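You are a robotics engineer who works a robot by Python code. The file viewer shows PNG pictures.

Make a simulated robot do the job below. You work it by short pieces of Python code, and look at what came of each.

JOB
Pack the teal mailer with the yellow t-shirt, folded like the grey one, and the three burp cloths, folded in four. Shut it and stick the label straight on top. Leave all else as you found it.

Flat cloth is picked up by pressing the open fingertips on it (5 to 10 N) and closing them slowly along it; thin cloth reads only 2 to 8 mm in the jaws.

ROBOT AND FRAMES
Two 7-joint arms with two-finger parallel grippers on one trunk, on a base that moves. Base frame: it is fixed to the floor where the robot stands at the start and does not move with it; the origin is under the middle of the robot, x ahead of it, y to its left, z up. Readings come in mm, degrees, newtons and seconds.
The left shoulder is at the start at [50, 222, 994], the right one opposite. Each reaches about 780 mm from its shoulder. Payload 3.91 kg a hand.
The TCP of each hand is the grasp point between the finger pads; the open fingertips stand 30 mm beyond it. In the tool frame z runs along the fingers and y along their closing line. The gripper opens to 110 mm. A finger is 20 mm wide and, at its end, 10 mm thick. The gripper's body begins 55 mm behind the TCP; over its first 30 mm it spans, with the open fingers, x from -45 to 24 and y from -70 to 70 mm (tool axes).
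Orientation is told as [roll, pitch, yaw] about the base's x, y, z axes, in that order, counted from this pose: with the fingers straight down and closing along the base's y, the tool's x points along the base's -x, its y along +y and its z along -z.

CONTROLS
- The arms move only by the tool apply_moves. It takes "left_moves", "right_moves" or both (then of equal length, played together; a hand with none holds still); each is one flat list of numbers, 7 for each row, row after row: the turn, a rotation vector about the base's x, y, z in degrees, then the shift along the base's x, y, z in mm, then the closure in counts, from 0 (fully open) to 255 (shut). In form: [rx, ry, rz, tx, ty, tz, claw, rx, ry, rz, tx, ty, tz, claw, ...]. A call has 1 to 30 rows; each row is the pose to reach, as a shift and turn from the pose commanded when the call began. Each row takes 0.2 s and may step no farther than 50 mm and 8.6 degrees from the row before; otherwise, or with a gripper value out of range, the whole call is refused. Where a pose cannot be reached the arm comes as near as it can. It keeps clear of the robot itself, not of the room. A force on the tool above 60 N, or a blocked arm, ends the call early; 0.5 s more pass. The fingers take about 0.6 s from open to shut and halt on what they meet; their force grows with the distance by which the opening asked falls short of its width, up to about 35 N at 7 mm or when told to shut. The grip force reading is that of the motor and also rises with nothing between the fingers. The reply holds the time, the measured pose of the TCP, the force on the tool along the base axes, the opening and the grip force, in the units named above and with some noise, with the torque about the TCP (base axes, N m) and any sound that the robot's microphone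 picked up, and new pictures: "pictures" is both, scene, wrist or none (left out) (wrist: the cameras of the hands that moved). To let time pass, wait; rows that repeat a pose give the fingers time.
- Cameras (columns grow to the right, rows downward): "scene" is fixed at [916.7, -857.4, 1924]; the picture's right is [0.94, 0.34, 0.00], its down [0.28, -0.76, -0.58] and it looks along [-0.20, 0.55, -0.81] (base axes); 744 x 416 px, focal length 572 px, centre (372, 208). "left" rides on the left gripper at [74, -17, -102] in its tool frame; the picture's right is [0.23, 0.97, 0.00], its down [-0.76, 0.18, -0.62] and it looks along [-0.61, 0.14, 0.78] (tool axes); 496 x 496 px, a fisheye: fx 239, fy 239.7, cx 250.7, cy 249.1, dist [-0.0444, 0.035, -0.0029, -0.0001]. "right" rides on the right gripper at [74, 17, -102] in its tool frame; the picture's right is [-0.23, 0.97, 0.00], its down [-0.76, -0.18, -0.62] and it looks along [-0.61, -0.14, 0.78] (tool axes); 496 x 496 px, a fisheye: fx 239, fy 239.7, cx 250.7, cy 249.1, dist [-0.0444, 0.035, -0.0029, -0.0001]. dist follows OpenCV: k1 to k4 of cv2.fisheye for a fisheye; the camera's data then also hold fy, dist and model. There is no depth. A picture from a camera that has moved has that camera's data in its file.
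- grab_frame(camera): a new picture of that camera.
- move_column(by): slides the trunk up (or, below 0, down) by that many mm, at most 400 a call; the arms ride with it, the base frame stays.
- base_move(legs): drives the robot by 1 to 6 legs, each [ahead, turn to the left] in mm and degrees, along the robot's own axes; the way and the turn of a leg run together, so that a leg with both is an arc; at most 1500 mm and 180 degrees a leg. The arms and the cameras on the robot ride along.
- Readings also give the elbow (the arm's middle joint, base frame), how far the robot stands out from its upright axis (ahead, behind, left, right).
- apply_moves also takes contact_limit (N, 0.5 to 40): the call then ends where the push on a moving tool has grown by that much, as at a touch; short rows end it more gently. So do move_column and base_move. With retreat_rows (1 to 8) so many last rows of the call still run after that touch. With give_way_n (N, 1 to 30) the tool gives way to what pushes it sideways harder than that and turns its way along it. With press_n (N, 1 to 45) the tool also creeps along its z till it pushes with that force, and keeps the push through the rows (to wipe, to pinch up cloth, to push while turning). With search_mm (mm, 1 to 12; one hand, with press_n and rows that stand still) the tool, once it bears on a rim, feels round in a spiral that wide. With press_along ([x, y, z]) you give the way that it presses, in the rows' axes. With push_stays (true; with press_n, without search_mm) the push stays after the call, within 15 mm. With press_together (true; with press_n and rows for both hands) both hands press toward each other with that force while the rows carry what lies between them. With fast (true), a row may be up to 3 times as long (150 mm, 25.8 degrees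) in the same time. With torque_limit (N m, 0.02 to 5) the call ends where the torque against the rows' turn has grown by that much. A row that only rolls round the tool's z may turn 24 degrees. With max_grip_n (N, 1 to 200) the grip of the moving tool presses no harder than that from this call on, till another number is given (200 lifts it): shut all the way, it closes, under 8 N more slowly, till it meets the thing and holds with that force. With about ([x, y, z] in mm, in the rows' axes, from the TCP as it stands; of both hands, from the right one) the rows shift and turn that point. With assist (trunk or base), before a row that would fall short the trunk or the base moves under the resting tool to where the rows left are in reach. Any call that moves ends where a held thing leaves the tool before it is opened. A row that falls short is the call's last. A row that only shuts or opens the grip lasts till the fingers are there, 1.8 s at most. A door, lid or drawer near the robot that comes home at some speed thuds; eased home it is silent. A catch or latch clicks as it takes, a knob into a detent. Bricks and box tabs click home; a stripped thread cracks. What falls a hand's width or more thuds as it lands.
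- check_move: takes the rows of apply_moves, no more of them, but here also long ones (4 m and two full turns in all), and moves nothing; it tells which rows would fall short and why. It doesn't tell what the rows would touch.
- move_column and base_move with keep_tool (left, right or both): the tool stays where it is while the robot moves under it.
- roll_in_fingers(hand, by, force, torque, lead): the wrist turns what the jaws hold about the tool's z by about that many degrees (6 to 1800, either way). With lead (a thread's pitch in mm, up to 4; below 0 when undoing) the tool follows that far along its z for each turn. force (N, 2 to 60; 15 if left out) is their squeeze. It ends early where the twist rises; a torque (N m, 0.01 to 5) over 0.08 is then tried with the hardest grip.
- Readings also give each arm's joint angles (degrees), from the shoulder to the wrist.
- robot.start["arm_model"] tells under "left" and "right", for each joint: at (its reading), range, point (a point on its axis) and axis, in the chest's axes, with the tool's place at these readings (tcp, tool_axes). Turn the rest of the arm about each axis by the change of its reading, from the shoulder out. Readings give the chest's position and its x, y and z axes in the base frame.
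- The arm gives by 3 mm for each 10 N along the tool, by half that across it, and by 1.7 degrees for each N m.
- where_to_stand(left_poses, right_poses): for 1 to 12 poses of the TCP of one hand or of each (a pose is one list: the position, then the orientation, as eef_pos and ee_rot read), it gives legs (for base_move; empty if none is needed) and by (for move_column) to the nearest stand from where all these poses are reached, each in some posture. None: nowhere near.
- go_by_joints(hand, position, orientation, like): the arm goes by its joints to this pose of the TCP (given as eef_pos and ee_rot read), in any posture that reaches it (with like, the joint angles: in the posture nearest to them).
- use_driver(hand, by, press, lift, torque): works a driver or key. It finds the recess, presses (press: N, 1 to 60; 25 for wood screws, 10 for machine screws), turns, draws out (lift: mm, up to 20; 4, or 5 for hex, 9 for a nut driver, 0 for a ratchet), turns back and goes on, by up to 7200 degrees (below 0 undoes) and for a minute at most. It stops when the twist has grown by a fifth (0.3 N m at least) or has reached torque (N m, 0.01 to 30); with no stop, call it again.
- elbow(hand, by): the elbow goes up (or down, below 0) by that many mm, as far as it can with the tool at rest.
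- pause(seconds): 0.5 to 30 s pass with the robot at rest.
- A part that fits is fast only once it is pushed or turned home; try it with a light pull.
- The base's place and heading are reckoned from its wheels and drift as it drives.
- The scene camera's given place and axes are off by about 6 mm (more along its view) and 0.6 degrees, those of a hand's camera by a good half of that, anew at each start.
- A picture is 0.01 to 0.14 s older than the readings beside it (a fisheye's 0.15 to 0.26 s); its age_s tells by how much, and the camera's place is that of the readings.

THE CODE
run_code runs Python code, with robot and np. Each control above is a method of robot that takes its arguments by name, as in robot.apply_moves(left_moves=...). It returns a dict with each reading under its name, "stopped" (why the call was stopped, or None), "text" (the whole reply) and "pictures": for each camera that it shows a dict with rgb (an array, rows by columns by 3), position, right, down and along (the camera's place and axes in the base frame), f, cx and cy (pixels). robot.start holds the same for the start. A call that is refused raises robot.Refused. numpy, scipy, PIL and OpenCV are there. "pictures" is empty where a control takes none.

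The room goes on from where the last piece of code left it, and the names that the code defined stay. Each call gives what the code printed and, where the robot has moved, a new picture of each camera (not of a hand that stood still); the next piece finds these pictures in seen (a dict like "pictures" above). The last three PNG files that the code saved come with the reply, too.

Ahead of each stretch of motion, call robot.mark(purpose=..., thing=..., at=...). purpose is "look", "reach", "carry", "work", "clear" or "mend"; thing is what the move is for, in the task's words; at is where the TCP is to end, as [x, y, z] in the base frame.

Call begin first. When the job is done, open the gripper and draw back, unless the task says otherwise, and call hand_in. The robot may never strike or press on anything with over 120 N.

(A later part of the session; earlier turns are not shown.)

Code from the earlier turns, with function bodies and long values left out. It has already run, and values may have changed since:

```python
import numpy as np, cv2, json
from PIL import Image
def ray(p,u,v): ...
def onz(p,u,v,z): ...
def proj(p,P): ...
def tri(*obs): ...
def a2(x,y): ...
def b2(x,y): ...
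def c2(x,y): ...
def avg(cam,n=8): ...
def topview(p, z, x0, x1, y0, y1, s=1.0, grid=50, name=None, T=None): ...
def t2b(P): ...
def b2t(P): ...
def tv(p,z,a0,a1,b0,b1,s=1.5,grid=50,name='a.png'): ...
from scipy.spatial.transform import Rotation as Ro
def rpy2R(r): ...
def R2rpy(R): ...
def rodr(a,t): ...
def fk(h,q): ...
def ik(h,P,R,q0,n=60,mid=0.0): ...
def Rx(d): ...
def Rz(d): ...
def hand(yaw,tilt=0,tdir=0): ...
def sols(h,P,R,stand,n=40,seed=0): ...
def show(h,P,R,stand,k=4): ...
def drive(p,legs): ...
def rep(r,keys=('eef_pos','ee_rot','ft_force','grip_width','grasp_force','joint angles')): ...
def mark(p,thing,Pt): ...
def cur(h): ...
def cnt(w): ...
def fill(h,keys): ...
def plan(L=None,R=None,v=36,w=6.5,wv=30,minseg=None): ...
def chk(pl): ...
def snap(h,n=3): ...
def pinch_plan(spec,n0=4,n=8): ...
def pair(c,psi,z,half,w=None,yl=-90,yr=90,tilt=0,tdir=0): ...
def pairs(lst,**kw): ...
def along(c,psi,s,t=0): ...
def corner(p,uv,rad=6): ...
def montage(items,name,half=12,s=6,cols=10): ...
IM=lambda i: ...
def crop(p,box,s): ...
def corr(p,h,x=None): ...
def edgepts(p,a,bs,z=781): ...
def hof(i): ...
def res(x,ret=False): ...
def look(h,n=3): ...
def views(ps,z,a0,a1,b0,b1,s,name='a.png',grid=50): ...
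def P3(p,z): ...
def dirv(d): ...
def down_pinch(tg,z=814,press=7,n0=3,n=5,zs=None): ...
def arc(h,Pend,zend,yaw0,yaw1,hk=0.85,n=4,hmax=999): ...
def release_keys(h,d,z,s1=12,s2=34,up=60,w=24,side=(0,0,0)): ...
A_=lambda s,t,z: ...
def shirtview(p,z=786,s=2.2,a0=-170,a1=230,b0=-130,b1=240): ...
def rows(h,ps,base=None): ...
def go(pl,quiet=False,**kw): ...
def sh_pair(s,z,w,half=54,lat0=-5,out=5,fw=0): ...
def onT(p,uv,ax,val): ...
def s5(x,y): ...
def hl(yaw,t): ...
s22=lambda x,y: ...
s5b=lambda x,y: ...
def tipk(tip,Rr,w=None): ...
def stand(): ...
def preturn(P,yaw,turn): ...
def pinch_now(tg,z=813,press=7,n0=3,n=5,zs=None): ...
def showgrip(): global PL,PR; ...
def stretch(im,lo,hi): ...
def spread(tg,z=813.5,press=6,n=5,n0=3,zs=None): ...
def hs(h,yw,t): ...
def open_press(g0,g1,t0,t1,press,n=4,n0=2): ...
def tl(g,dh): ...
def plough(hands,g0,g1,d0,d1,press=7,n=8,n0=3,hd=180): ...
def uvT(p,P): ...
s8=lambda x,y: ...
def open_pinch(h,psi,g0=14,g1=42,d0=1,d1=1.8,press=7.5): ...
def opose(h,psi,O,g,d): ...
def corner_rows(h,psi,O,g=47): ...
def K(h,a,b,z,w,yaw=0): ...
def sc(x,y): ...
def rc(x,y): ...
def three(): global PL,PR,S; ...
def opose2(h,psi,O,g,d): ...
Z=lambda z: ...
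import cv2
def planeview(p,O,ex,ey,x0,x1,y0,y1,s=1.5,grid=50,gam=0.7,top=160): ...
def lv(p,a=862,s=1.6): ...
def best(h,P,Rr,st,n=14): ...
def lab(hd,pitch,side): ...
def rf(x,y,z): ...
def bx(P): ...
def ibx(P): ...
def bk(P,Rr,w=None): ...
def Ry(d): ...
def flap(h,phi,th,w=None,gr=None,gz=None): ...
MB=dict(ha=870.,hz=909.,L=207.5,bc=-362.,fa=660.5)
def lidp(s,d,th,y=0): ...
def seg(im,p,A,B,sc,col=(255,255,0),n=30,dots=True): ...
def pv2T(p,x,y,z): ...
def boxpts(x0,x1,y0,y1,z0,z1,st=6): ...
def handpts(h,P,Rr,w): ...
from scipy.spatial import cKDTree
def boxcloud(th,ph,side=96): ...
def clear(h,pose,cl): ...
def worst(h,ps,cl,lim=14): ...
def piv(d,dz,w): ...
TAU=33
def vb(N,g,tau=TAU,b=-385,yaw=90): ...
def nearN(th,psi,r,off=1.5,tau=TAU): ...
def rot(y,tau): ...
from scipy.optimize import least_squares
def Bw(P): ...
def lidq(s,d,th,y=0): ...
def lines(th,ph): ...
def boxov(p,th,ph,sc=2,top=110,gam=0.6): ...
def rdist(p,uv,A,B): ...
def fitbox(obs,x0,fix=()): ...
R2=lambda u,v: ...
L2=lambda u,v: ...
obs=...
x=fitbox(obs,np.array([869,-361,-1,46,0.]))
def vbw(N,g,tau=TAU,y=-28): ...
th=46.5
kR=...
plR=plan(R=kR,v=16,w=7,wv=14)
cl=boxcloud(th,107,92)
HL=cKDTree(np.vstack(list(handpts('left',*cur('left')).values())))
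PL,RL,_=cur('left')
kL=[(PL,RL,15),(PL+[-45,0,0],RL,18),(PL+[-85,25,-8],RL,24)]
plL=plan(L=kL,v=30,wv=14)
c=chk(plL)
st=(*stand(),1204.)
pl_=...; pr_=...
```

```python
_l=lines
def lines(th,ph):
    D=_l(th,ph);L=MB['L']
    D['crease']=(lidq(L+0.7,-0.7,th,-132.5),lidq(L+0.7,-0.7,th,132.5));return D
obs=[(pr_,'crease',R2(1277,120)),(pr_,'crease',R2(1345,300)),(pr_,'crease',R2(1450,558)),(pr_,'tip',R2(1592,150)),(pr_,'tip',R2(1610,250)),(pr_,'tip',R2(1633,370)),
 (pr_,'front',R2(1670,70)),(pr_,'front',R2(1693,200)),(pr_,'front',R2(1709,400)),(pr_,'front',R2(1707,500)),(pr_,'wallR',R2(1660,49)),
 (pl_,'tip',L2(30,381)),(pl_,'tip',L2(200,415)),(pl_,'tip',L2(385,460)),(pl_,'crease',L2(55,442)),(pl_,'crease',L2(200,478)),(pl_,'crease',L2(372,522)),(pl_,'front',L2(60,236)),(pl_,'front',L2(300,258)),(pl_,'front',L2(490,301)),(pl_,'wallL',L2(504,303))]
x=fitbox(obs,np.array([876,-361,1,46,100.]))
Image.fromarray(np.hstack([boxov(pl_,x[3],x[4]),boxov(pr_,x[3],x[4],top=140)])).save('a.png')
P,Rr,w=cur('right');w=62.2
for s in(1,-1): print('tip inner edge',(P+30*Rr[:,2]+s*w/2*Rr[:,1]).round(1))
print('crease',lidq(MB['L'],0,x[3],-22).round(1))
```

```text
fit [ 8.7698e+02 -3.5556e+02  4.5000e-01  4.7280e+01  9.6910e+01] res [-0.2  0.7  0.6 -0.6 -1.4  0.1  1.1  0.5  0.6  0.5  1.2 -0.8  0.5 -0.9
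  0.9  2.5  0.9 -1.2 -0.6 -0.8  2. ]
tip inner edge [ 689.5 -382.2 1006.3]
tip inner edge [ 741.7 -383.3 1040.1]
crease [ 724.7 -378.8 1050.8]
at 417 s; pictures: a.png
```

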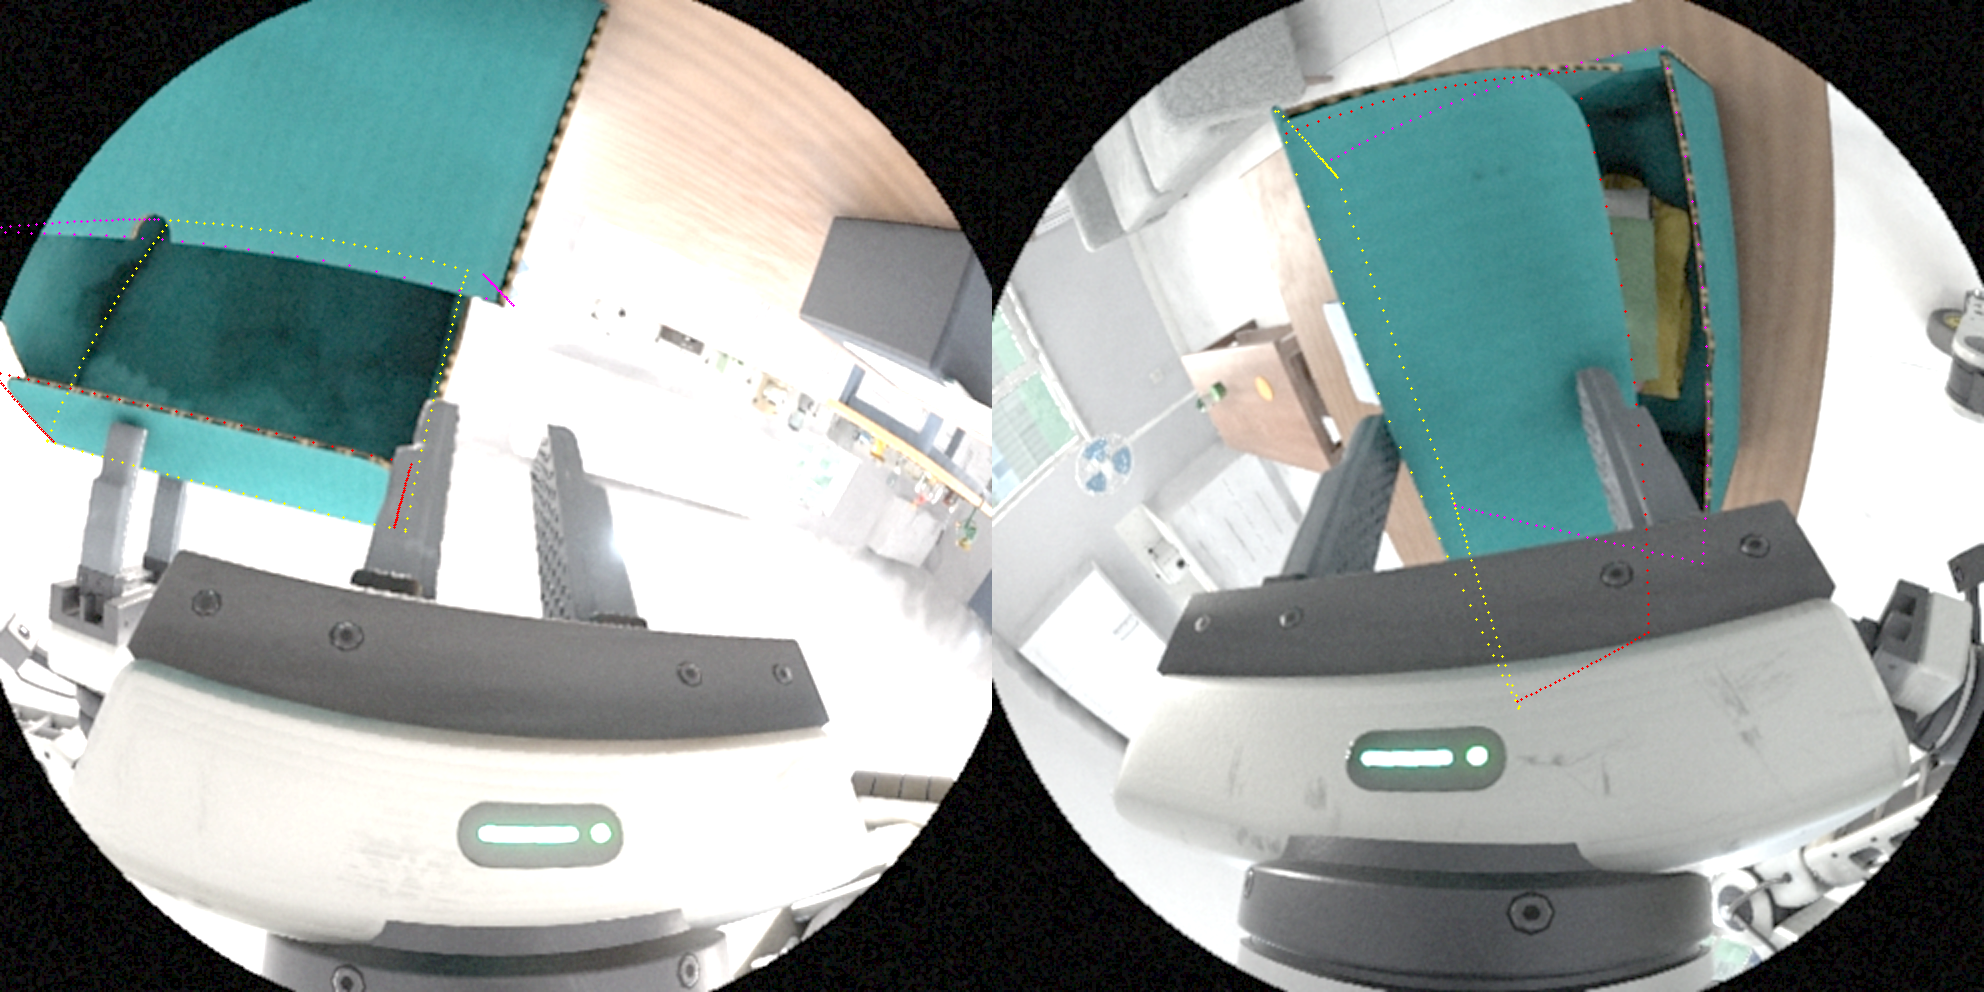

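```python
def vblk(th,ph,tau,rf,g=None,off=2.8,y=-27):
    t=np.radians(tau);e=np.array([np.cos(t),0,np.sin(t)]);f=np.array([np.sin(t),0,-np.cos(t)])
    F=lidp(MB['L']-rf,-off,th,y);C=lidp(MB['L'],0,th,y);p=np.radians(th+ph);n=np.array([np.cos(p),0,np.sin(p)]);v=np.array([-np.sin(p),0,np.cos(p)])
    if g is None: g=((F-C)@n-2.5)/(e@n)
    N=F-g*e
    return (Bw(F-g/2*e-30*f),Rz(MB['yaw'])@Ry(-tau)@hand(90),float(g)),float((N-C)@v)
k,rn=vblk(47.3,96.9,33,19.7);print(k[0].round(1),round(k[2],1),round(rn,1),cur('right')[0].round(1))
ks=[]
for th_,ph_,tau_ in[(52,102,39),(57,107,44),(63,110,50)]:
    k,rn=vblk(th_,ph_,tau_,20);ks.append(k);print(th_,k[0].round(1),round(k[2],1),round(rn,1))
plR=plan(R=ks,v=9,w=3,wv=4);c=chk(plR)
k72=vblk(72,110,50,20)[0];print(k72[0].round(),best('right',k72[0],k72[1],st));k90=vblk(90,90,50,20,90)[0];print(k90[0].round(),best('right',k90[0],k90[1],st))
print([round(p[2],1) for p in plR['right']])
```

```text
[ 698.8 -384.  1047.7] 61.9 57.3 [ 699.3 -382.6 1048.4]
52 [ 691.5 -384.  1034.1] 53.6 50.0
57 [ 684.5 -384.1 1020.5] 44.9 42.0
63 [ 675.3 -384.1 1001.3] 40.9 38.5
check 8 rows: every row is in reach
[ 666. -384.  977.] (16, [6, -4, -32, 128, -24, -90, -67])
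[ 638. -384.  898.] (20, [-3, 8, -39, 124, -27, -77, -53])
[np.float64(59.8), np.float64(56.2), np.float64(52.6), np.float64(48.2), np.float64(44.9), np.float64(42.9), np.float64(41.4), np.float64(40.9)]
at 417 s; pictures: scene
```

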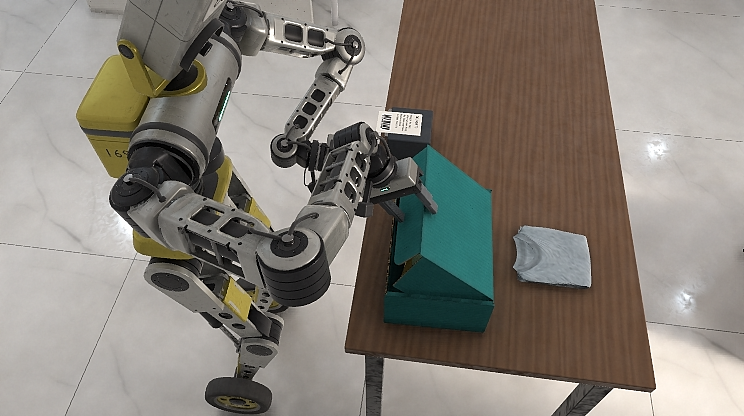

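```python
full=plan(R=ks+[k72,vblk(73,110,50,20,80)[0],k90],v=20,w=5,wv=20);c2=chk(full)
for p,wv_ in zip(range(8),[58.8,55.6,52.2,48.2,44.6,41,41,41]): plR['right'][p]=(*plR['right'][p][:2],wv_)
mark('work','mailer lid',ks[-1][0])
if c2.get('every row is in reach') is not None:
    r=go(plR)
    pl_=look('left');pr_=look('right');ps2=look('scene')
    Image.fromarray(np.hstack([boxov(pl_,63,110),boxov(pr_,63,110,top=140)])).save('a.png')
    Image.fromarray(crop(ps2,(340,110,520,350),4)).save('c.png')
```

```text
check 12 rows: every row is in reach
t 418.7 stopped None base [299.9, -255.6, 13.3] chest [299.4, -257.0, 1204.1]
   left T [ 601.3 -210.   952.1] F [-1.6  0.2  1. ] w 25.2 g 0.1 q [  60.   30. -120.  130.  -35. -111.  112.] el [ 507.   45. 1061.]
   right T [ 676.1 -384.1 1001.2] F [-2.4 -0.9  3.7] w 42.0 g 4.4 q [  98.   27. -116.  128.   33.  -84.   24.] el [ 565. -650. 1233.]
   > right joints allow a turn about the tool's z of: [230.0, -230.0] | stops so far: 1
at 419 s; pictures: scene, right, a.png, c.png
```

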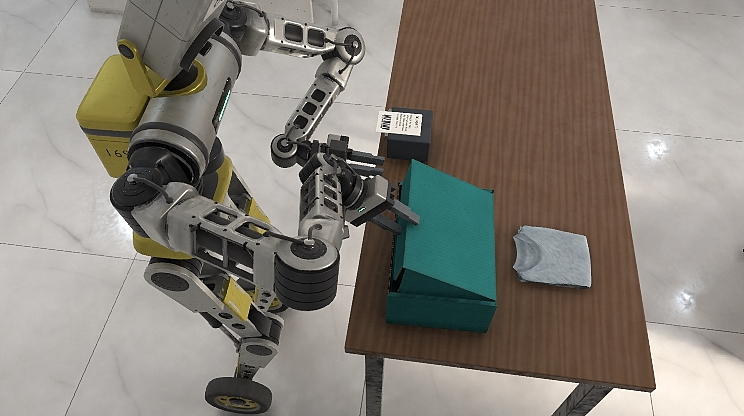

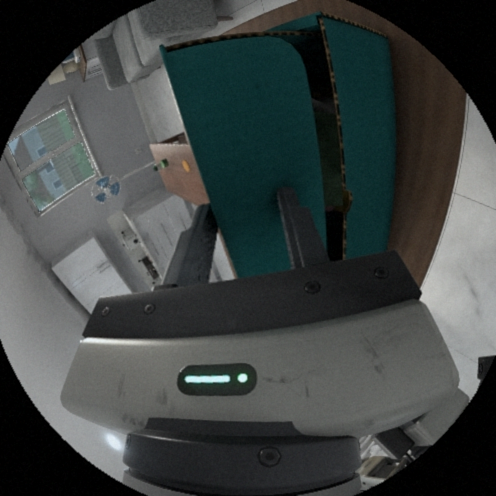

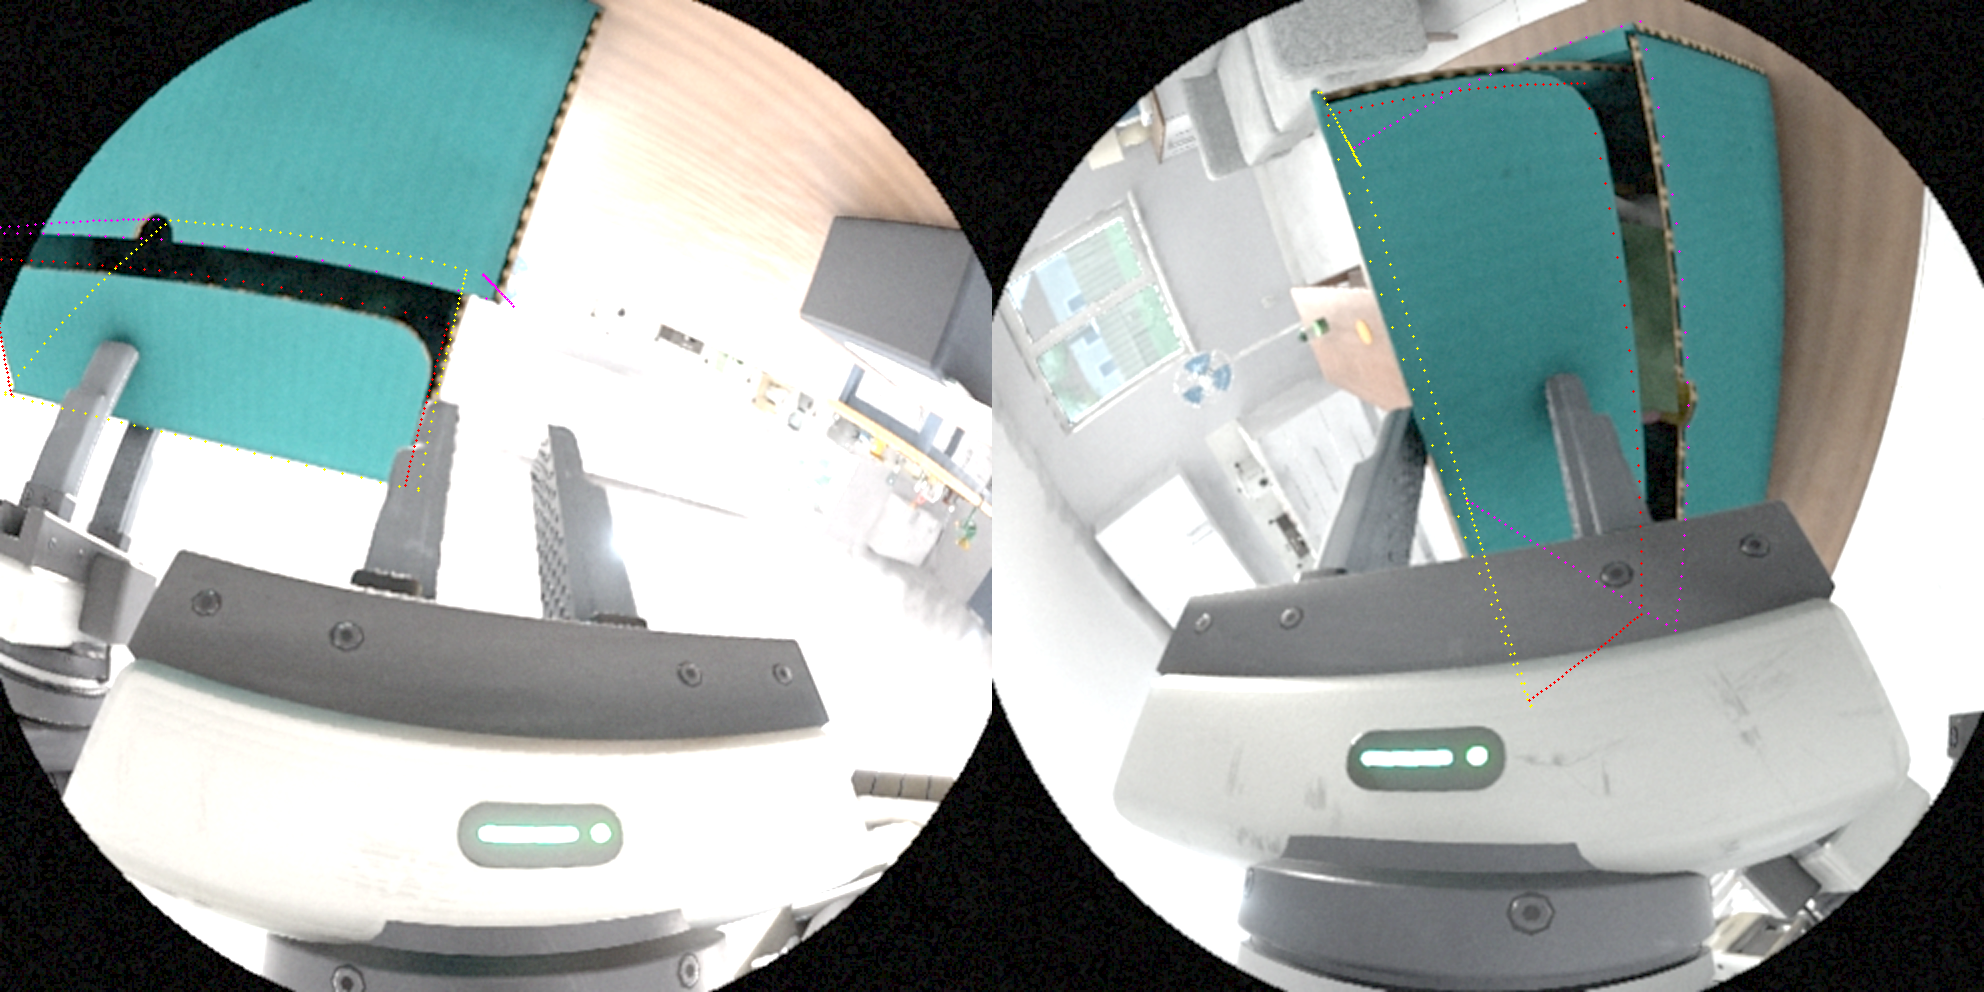

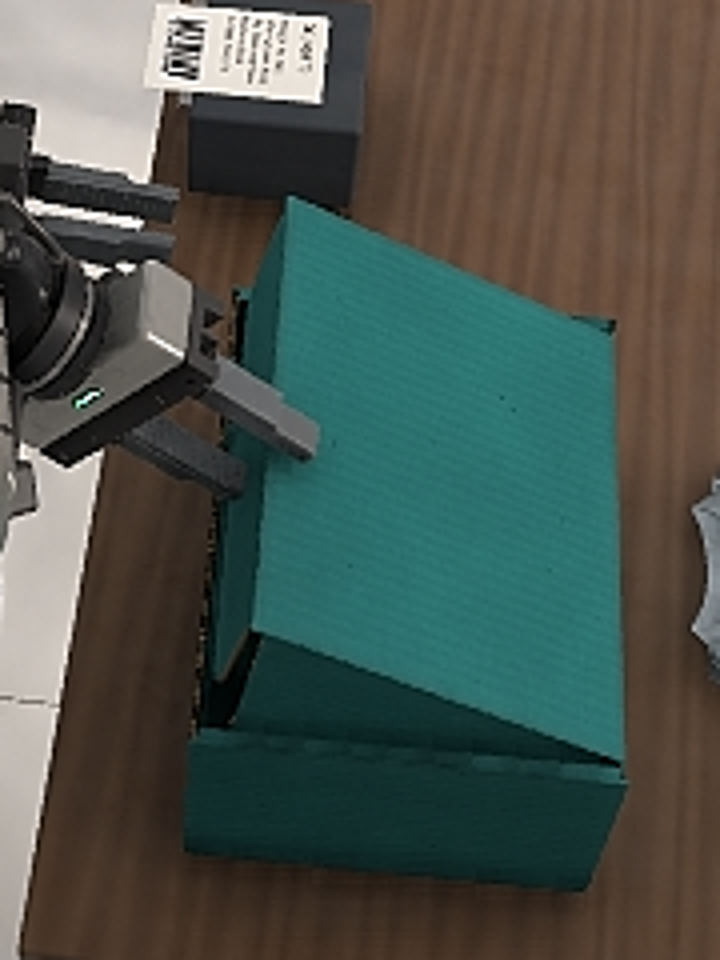

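```python
np.set_printoptions(suppress=True)
obs=[(pr_,'crease',R2(1315,105)),(pr_,'crease',R2(1375,300)),(pr_,'crease',R2(1469,555)),(pr_,'tip',R2(1608,160)),(pr_,'tip',R2(1627,280)),(pr_,'tip',R2(1641,420)),
 (pr_,'front',R2(1637,55)),(pr_,'front',R2(1664,200)),(pr_,'front',R2(1680,370)),(pr_,'front',R2(1681,500)),(pr_,'wallR',R2(1628,25)),
 (pl_,'tip',L2(30,268)),(pl_,'tip',L2(200,283)),(pl_,'tip',L2(370,316)),(pl_,'crease',L2(15,394)),(pl_,'crease',L2(200,434)),(pl_,'crease',L2(385,484)),(pl_,'front',L2(60,235)),(pl_,'front',L2(300,257)),(pl_,'front',L2(485,297)),(pl_,'wallL',L2(501,301))]
x=fitbox(obs,np.array([880,-357,1,63,106.]))
Image.fromarray(np.hstack([boxov(pl_,x[3],x[4]),boxov(pr_,x[3],x[4],top=140)])).save('a.png')
ph=np.radians(x[4]);print('tip radius',np.hypot(207.5+80*np.cos(ph),80*np.sin(ph)).round(1),'wall inner 209')
P,Rr,w=cur('right');w=42
for s in(1,-1): print('tip inner edge',(P+30*Rr[:,2]+s*w/2*Rr[:,1]).round(1))
print('crease',lidq(MB['L'],0,x[3],-27).round(1))
for rf in(14,16,18): k,rn=vblk(x[3],x[4],50,rf);print(rf,k[0].round(1),round(k[2],1),round(rn,1),P.round(1))
```

```text
fit [ 879.99 -355.13    0.81   62.78  103.73] res [ 0.9  0.3  0.9 -0.1 -0.4 -0.7  0.1  0.  -0.  -0.1  1.2 -0.7  0.1 -1.1
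 -0.1  2.  -1.2 -0.9 -0.4  0.   1.9]
tip radius 203.9 wall inner 209
tip inner edge [ 685.6 -384.   965.8]
tip inner edge [ 712.6 -383.8  998. ]
crease [ 695.9 -384.7 1004.9]
14 [ 674.5 -385.  1005.9] 37.6 34.2 [ 676.1 -384.1 1001.2]
16 [ 674.9 -385.  1003.3] 41.9 38.6 [ 676.1 -384.1 1001.2]
18 [ 675.3 -385.  1000.7] 46.3 42.9 [ 676.1 -384.1 1001.2]
at 419 s; pictures: a.png
```

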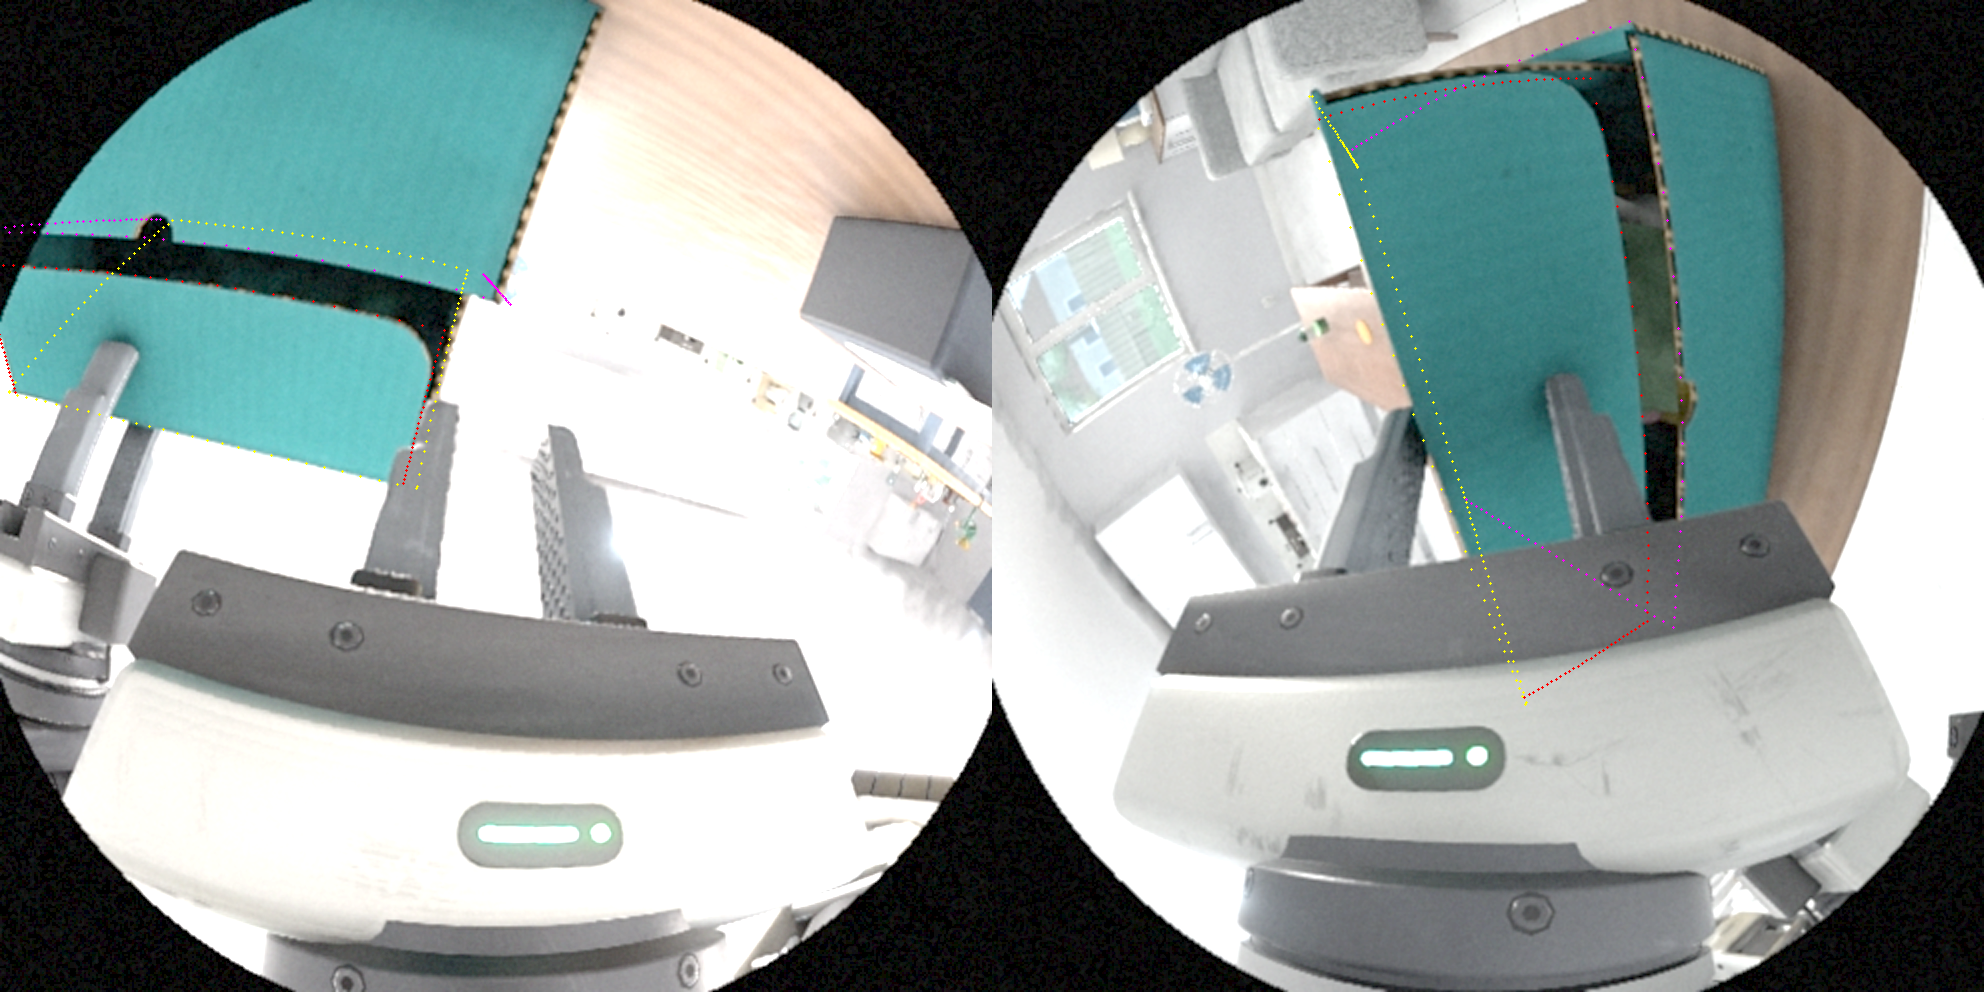

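```python
def abouthinge(pose,d):
    P,Rr,w=pose;H=np.array([MB['ha'],MB['bc'],MB['hz']]);M=Rz(MB['yaw'])@Ry(-d)@Rz(-MB['yaw'])
    return (H+M@(P-H),M@Rr,w)
P0,R0,w0=cur('right');e0=-R0[:,1]
def narrow(dg): return (P0+e0*dg/2,R0,w0-dg)
ks=[abouthinge(narrow(4.5),1.5),abouthinge(narrow(4.5),5),abouthinge(narrow(4.5),10.2)]
plR=plan(R=ks,v=8,w=3,wv=5);c=chk(plR);print([(p[0].round(1).tolist(),round(p[2],1)) for p in plR['right']])
plR['right']=[(p[0],p[1],w0-4.5) for p in plR['right']]
mark('work','mailer lid',ks[-1][0])
if c.get('every row is in reach') is not None:
    r=go(plR,contact_limit=12)
    pl_=look('left');pr_=look('right');ps2=look('scene')
    Image.fromarray(np.hstack([boxov(pl_,73,107),boxov(pr_,73,107,top=140)])).save('a.png')
    Image.fromarray(crop(ps2,(340,110,520,350),4)).save('c.png')
```

```text
check 7 rows: every row is in reach
[([675.7, -384.1, 999.5], np.float64(37.7)), ([674.6, -384.1, 995.7], np.float64(36.5)), ([671.7, -384.1, 988.7], np.float64(36.5)), ([669.3, -384.2, 981.9], np.float64(36.5)), ([667.1, -384.2, 974.9], np.float64(36.5)), ([665.2, -384.2, 968.7], np.float64(36.5)), ([664.3, -384.2, 965.5], np.float64(36.5))]
t 421.4 stopped None base [299.9, -255.6, 13.3] chest [299.2, -256.9, 1204.0]
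   left T [ 601.1 -209.8  952. ] F [-1.8 -0.1  1.1] w 25.2 g 0.0 q [  60.   30. -120.  130.  -35. -111.  112.] el [ 507.   45. 1061.]
   right T [ 664.5 -384.4  964.8] F [-1.8  0.3  1.8] w 38.4 g 4.7 q [  90.   22. -124.  127.   14.  -93.   32.] el [ 574. -630. 1194.]
   > right joints allow a turn about the tool's z of: [230.0, -230.0] | stops so far: 1
at 421 s; pictures: scene, right, a.png, c.png
```

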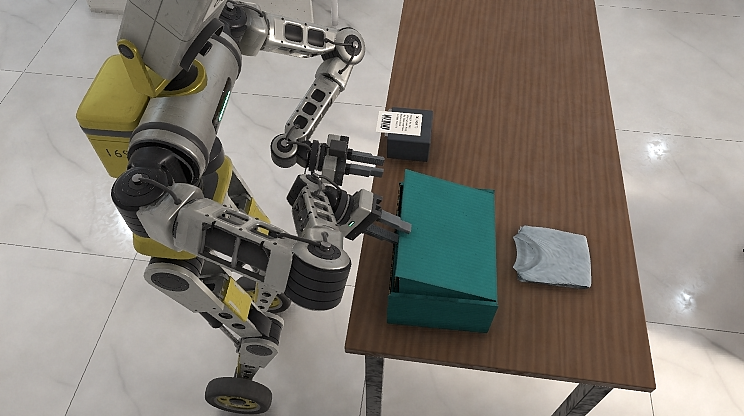

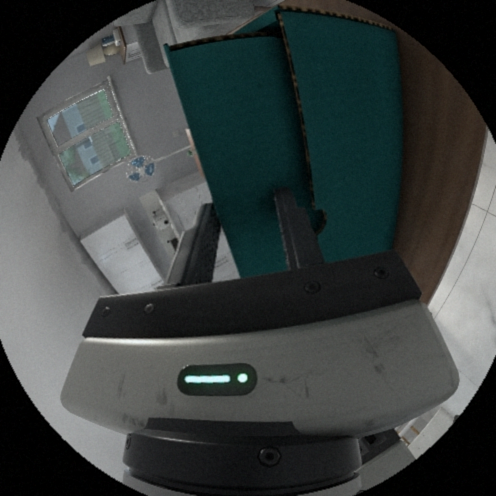

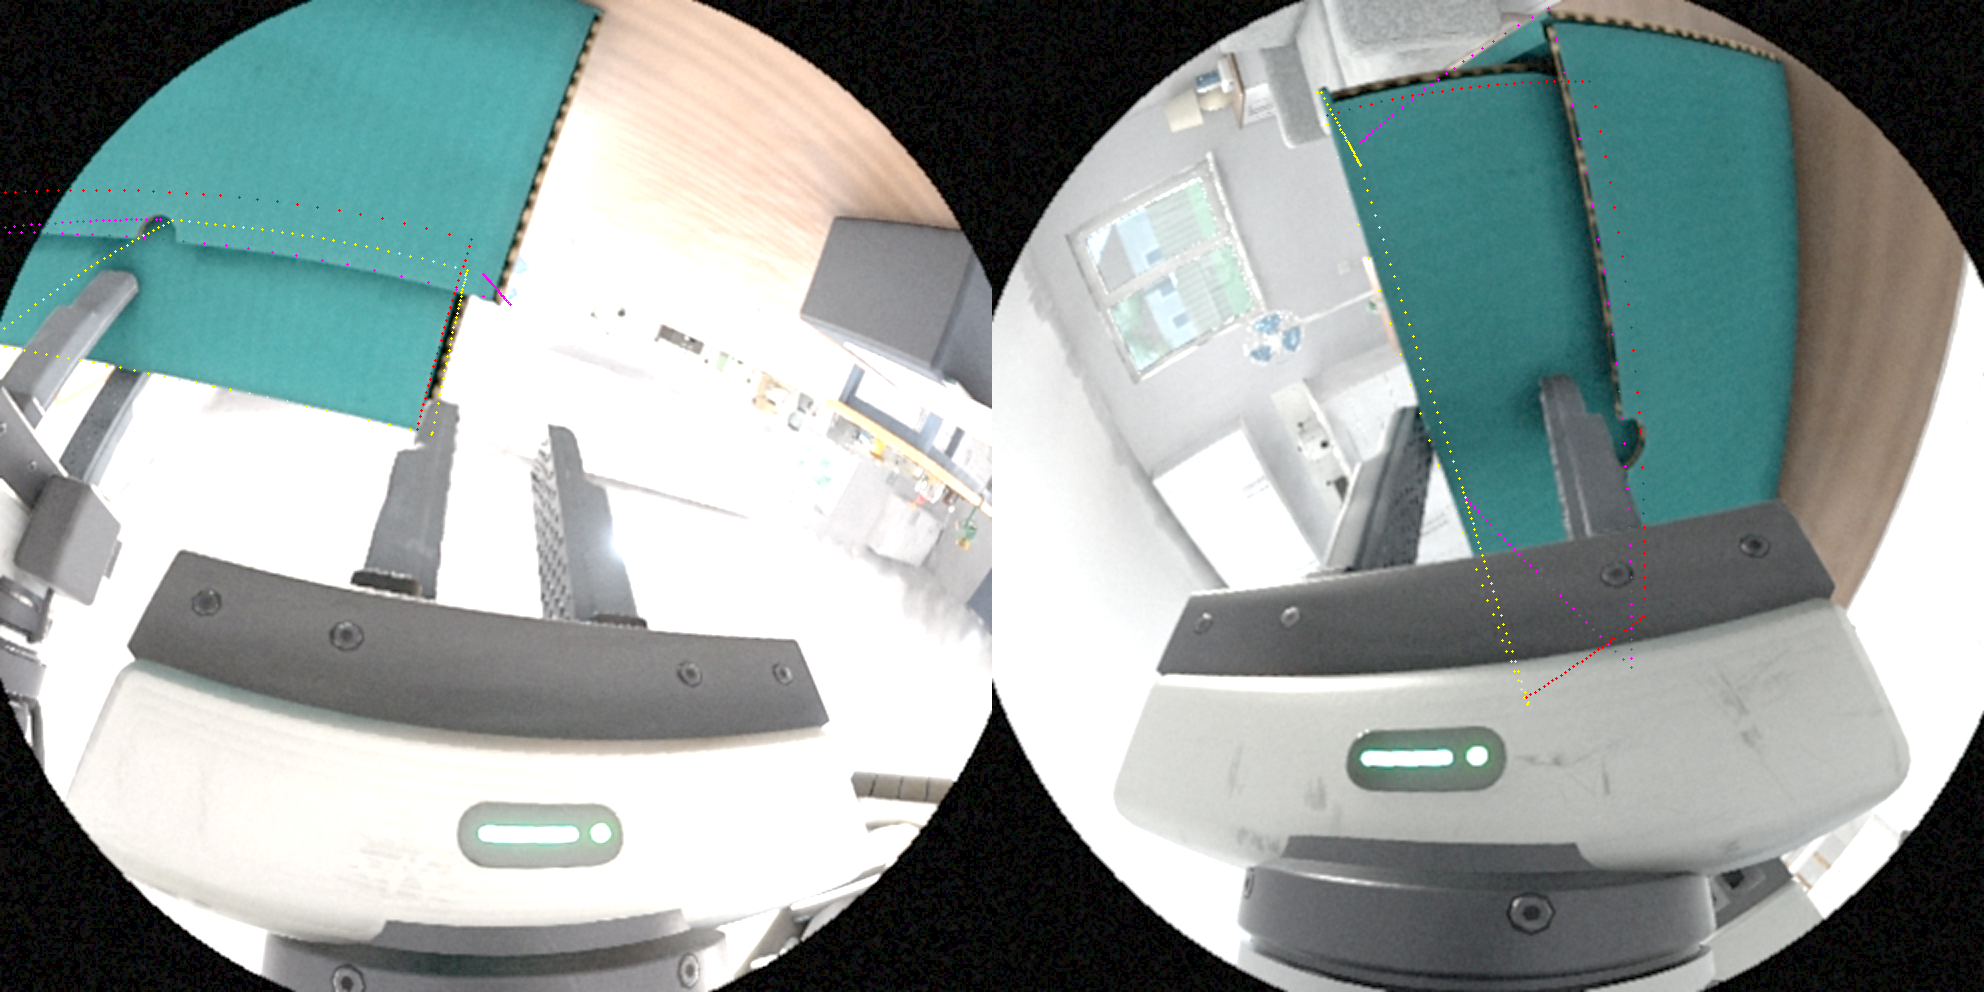

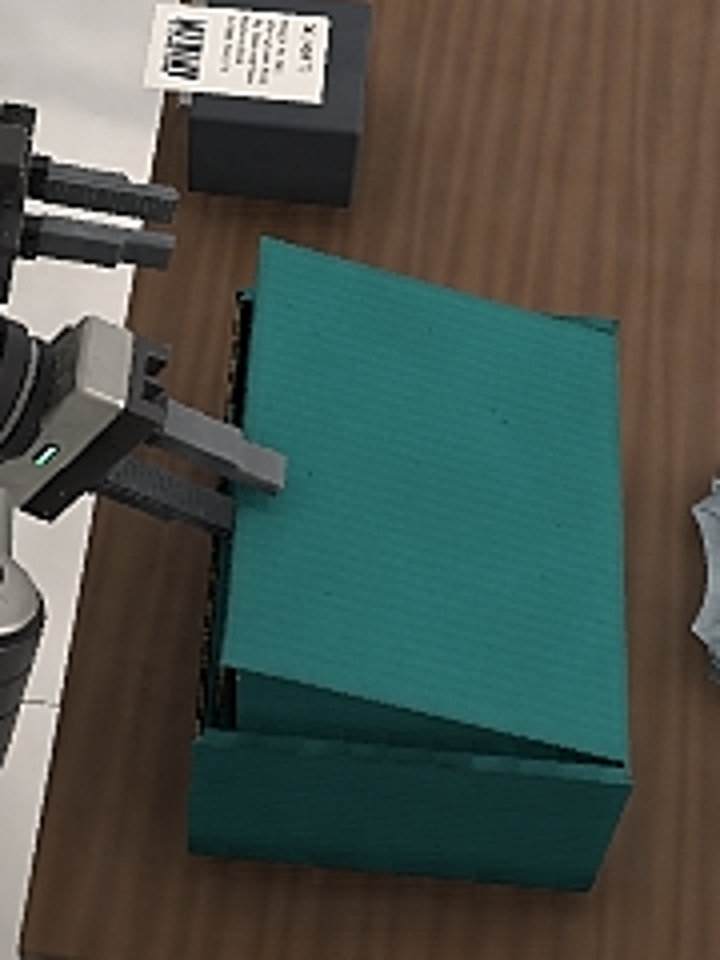

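```python
MB['ha']=881.3
P0,R0,_=cur('right');F0=P0+30*R0[:,2]-38.4/2*R0[:,1];H=np.array([MB['ha'],MB['bc'],MB['hz']]);print('F',F0.round(1),'angle',np.degrees(np.arctan2(F0[2]-910,MB['ha']-F0[0])).round(1))
def fk_(d,tau,g):
    F=abouthinge((F0,R0,0),d)[0];Rr=Rz(MB['yaw'])@Ry(-tau)@hand(90);return (F-30*Rr[:,2]+g/2*Rr[:,1],Rr,g)
ks=[fk_(1,51,48),fk_(5,42,68),fk_(10.5,38,70),fk_(15.3,38,70)]
for k in ks: print((k[0]+30*k[1][:,2]+k[2]/2*k[1][:,1]).round(1),(k[0]+30*k[1][:,2]-k[2]/2*k[1][:,1]).round(1))
plR=plan(R=ks,v=12,w=4.5,wv=9);c=chk(plR)
mark('work','mailer lid',fk_(17.2,38,70)[0])
if c.get('every row is in reach') is not None:
    r=go(plR)
    if not r['stopped']:
        r=go(plan(R=[fk_(18.2,38,70)],v=3),contact_limit=10)
    P,Rr,_=cur('right');print('F',(P+30*Rr[:,2]-35*Rr[:,1]).round(1))
    pl_=look('left');pr_=look('right');ps2=look('scene')
    Image.fromarray(np.hstack([boxov(pl_,90,90),boxov(pr_,90,90,top=140)])).save('a.png')
    Image.fromarray(crop(ps2,(340,110,520,350),4)).save('c.png')
```

```text
F [ 700.1 -384.   966.5] angle 17.3
[ 668.9 -384.5  926. ] [ 699.1 -384.   963.3]
[ 645.3 -384.8  904.9] [ 695.8 -384.1  950.4]
[ 637.7 -384.9  889.4] [ 692.8 -384.1  932.4]
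[ 636.5 -384.9  873.5] [ 691.6 -384.1  916.6]
check 8 rows: every row is in reach
t 423.5 stopped None base [299.9, -255.6, 13.3] chest [299.2, -257.0, 1204.0]
   left T [ 601.2 -209.9  951.8] F [-1.7  0.7 -0.5] w 25.2 g 0.0 q [  60.   30. -120.  130.  -35. -111.  112.] el [ 507.   45. 1061.]
   right T [ 646.  -385.2  918.8] F [-0.5 -1.1  2.1] w 68.6 g 0.4 q [  90.   25. -120.  124.   34.  -78.   25.] el [ 569. -644. 1192.]
   > right joints allow a turn about the tool's z of: [230.0, -220.0] | stops so far: 1
t 424.8 stopped None base [299.9, -255.6, 13.3] chest [299.4, -256.9, 1203.9]
   left T [ 601.2 -209.9  951.9] F [-1.3  1.   0. ] w 25.2 g 0.0 q [  60.   30. -120.  130.  -35. -111.  112.] el [ 507.   45. 1061.]
   right T [ 645.9 -385.   909.2] F [-0.1  0.9  0.9] w 68.6 g 0.5 q [  88.   25. -120.  123.   33.  -78.   25.] el [ 569. -643. 1186.]
   > right joints allow a turn about the tool's z of: [230.0, -220.0] | stops so far: 1
F [ 692.  -384.2  907.1]
at 425 s; pictures: scene, right, a.png, c.png
```

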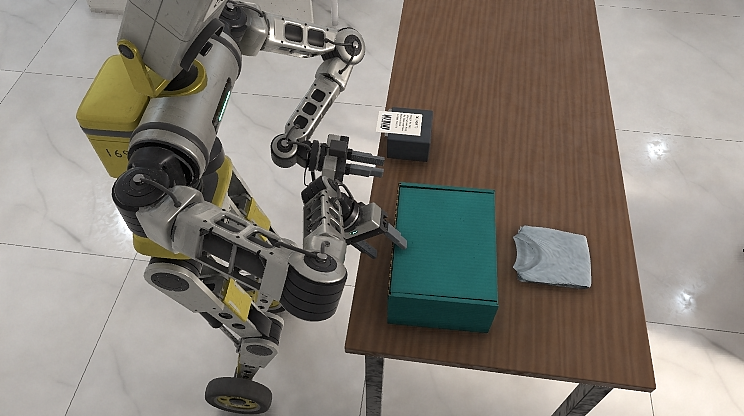

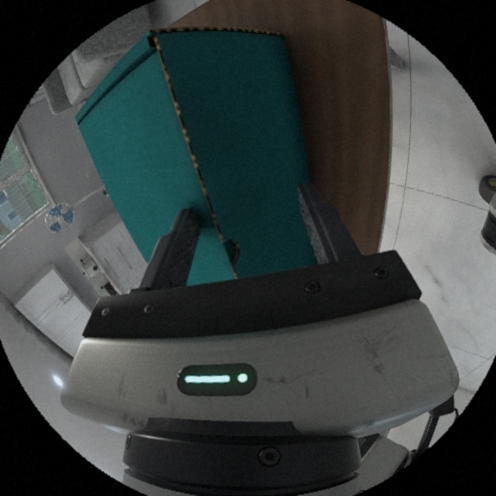

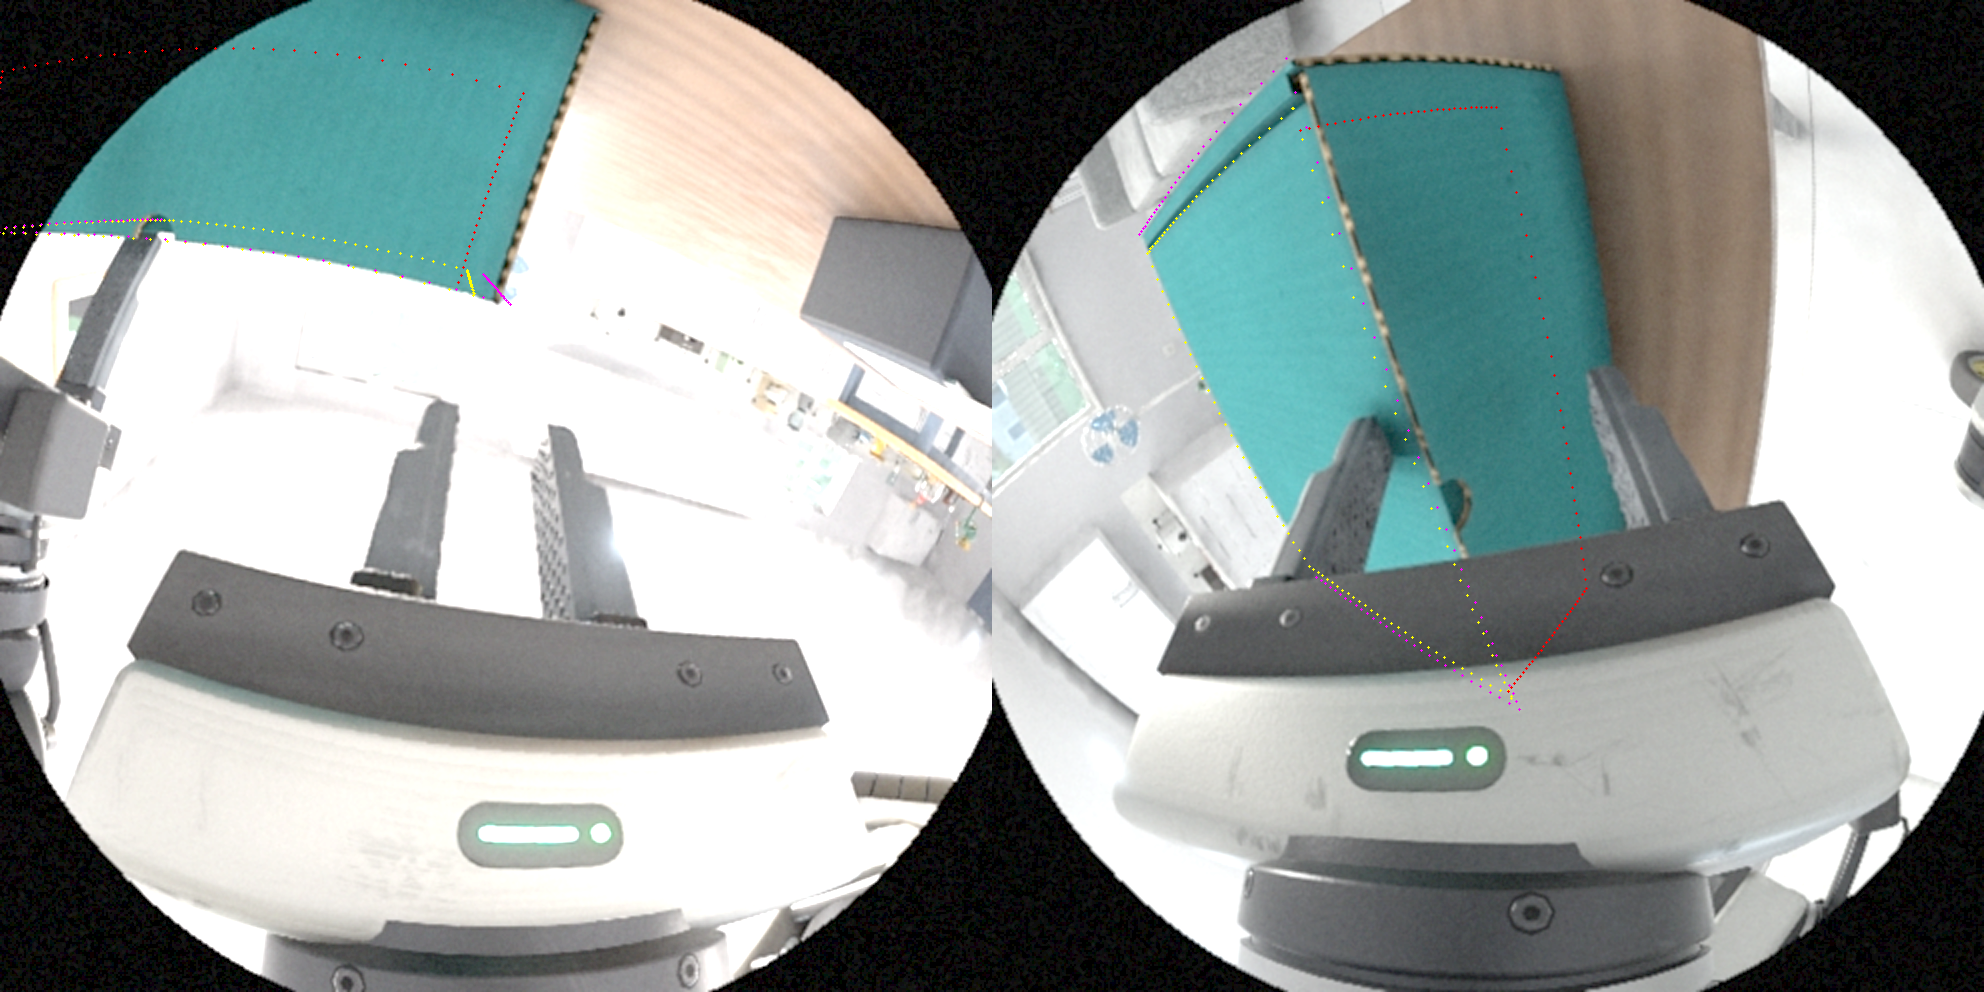

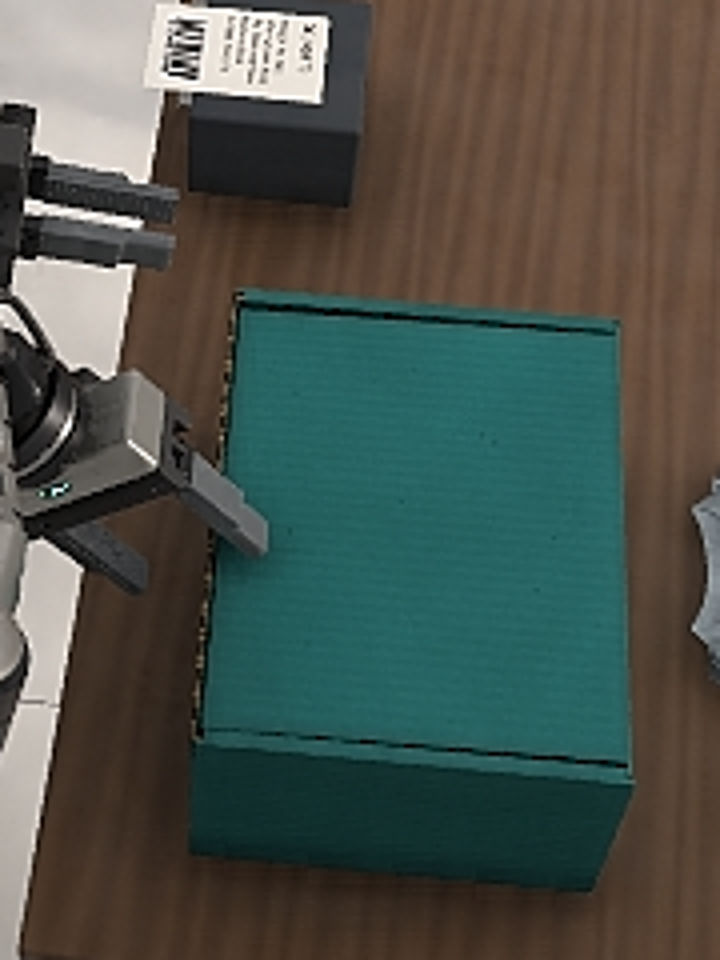

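```python
PR,RR,_=cur('right');PL,RL,_=cur('left')
def rollto(R0,R1,f): return Ro.from_rotvec(f*Ro.from_matrix(R1@R0.T).as_rotvec()).as_matrix()@R0
RH=Ry(-15)@hand(181)
for P in[(800,-358,1000),(820,-358,938),(725,-358,938)]: print(P,best('right',P,RH,st))
for side in(1,-1):
    RG=lab(0,0,side)
    kL=[((565,-165,935),rollto(RL,RG,0.2),28),((538,-60,885),rollto(RL,RG,0.7),30),((535,20,853),RG,30),((585,20,853),RG,30),((560,15,900),RG,30),((600,-150,975),lab(0,8,side),30),((690,-356,965),lab(1,15,side),30),((705,-356,935),lab(1,15,side),30)]
    chk(plan(L=kL))
kR=[(PR+[2,0,45],RR,70),(PR+[70,0,100],rollto(RR,RH,0.45),55),((790,-365,1020),RH,40),((820,-358,938),RH,40),((725,-358,938),RH,40)]
chk(plan(R=kR))
Image.fromarray(planeview(ps2,(0,0,850),(0,-1,0),(1,0,0),-110,70,570,760,s=5,grid=20,gam=0.9,top=255)).save('a.png')
```

```text
(800, -358, 1000) (38, [96, 15, -103, 74, -95, 73, 60])
(820, -358, 938) (35, [85, 12, -98, 64, -103, 71, 56])
(725, -358, 938) (43, [88, 21, -103, 93, -107, 72, 77])
check 32 rows: left hand would fall short: row 6, 7, 8, 9, 10, 11, 12, 13, 14, 27, 28, 29, 30 (row 6: the arm would meet the robot's body; short by 18.0 mm and 7.0 degrees; the last pose is in reach with the trunk moved by -150.0 mm; with assist the robot looks for a place from which the rows are in reach)
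check 31 rows: left hand would fall short: row 10, 11, 12, 13, 14, 15, 16, 17, 18, 19, 20, 25, 26, 27, 28, 29, 30 (row 10: joint 7 at its end (1 is at the shoulder); short by 14.0 mm and 5.0 degrees; the last pose is in reach with the trunk moved by -150.0 mm; with assist the robot looks for a place from which the rows are in reach)
check 23 rows: every row is in reach
at 425 s; pictures: scene, a.png
```

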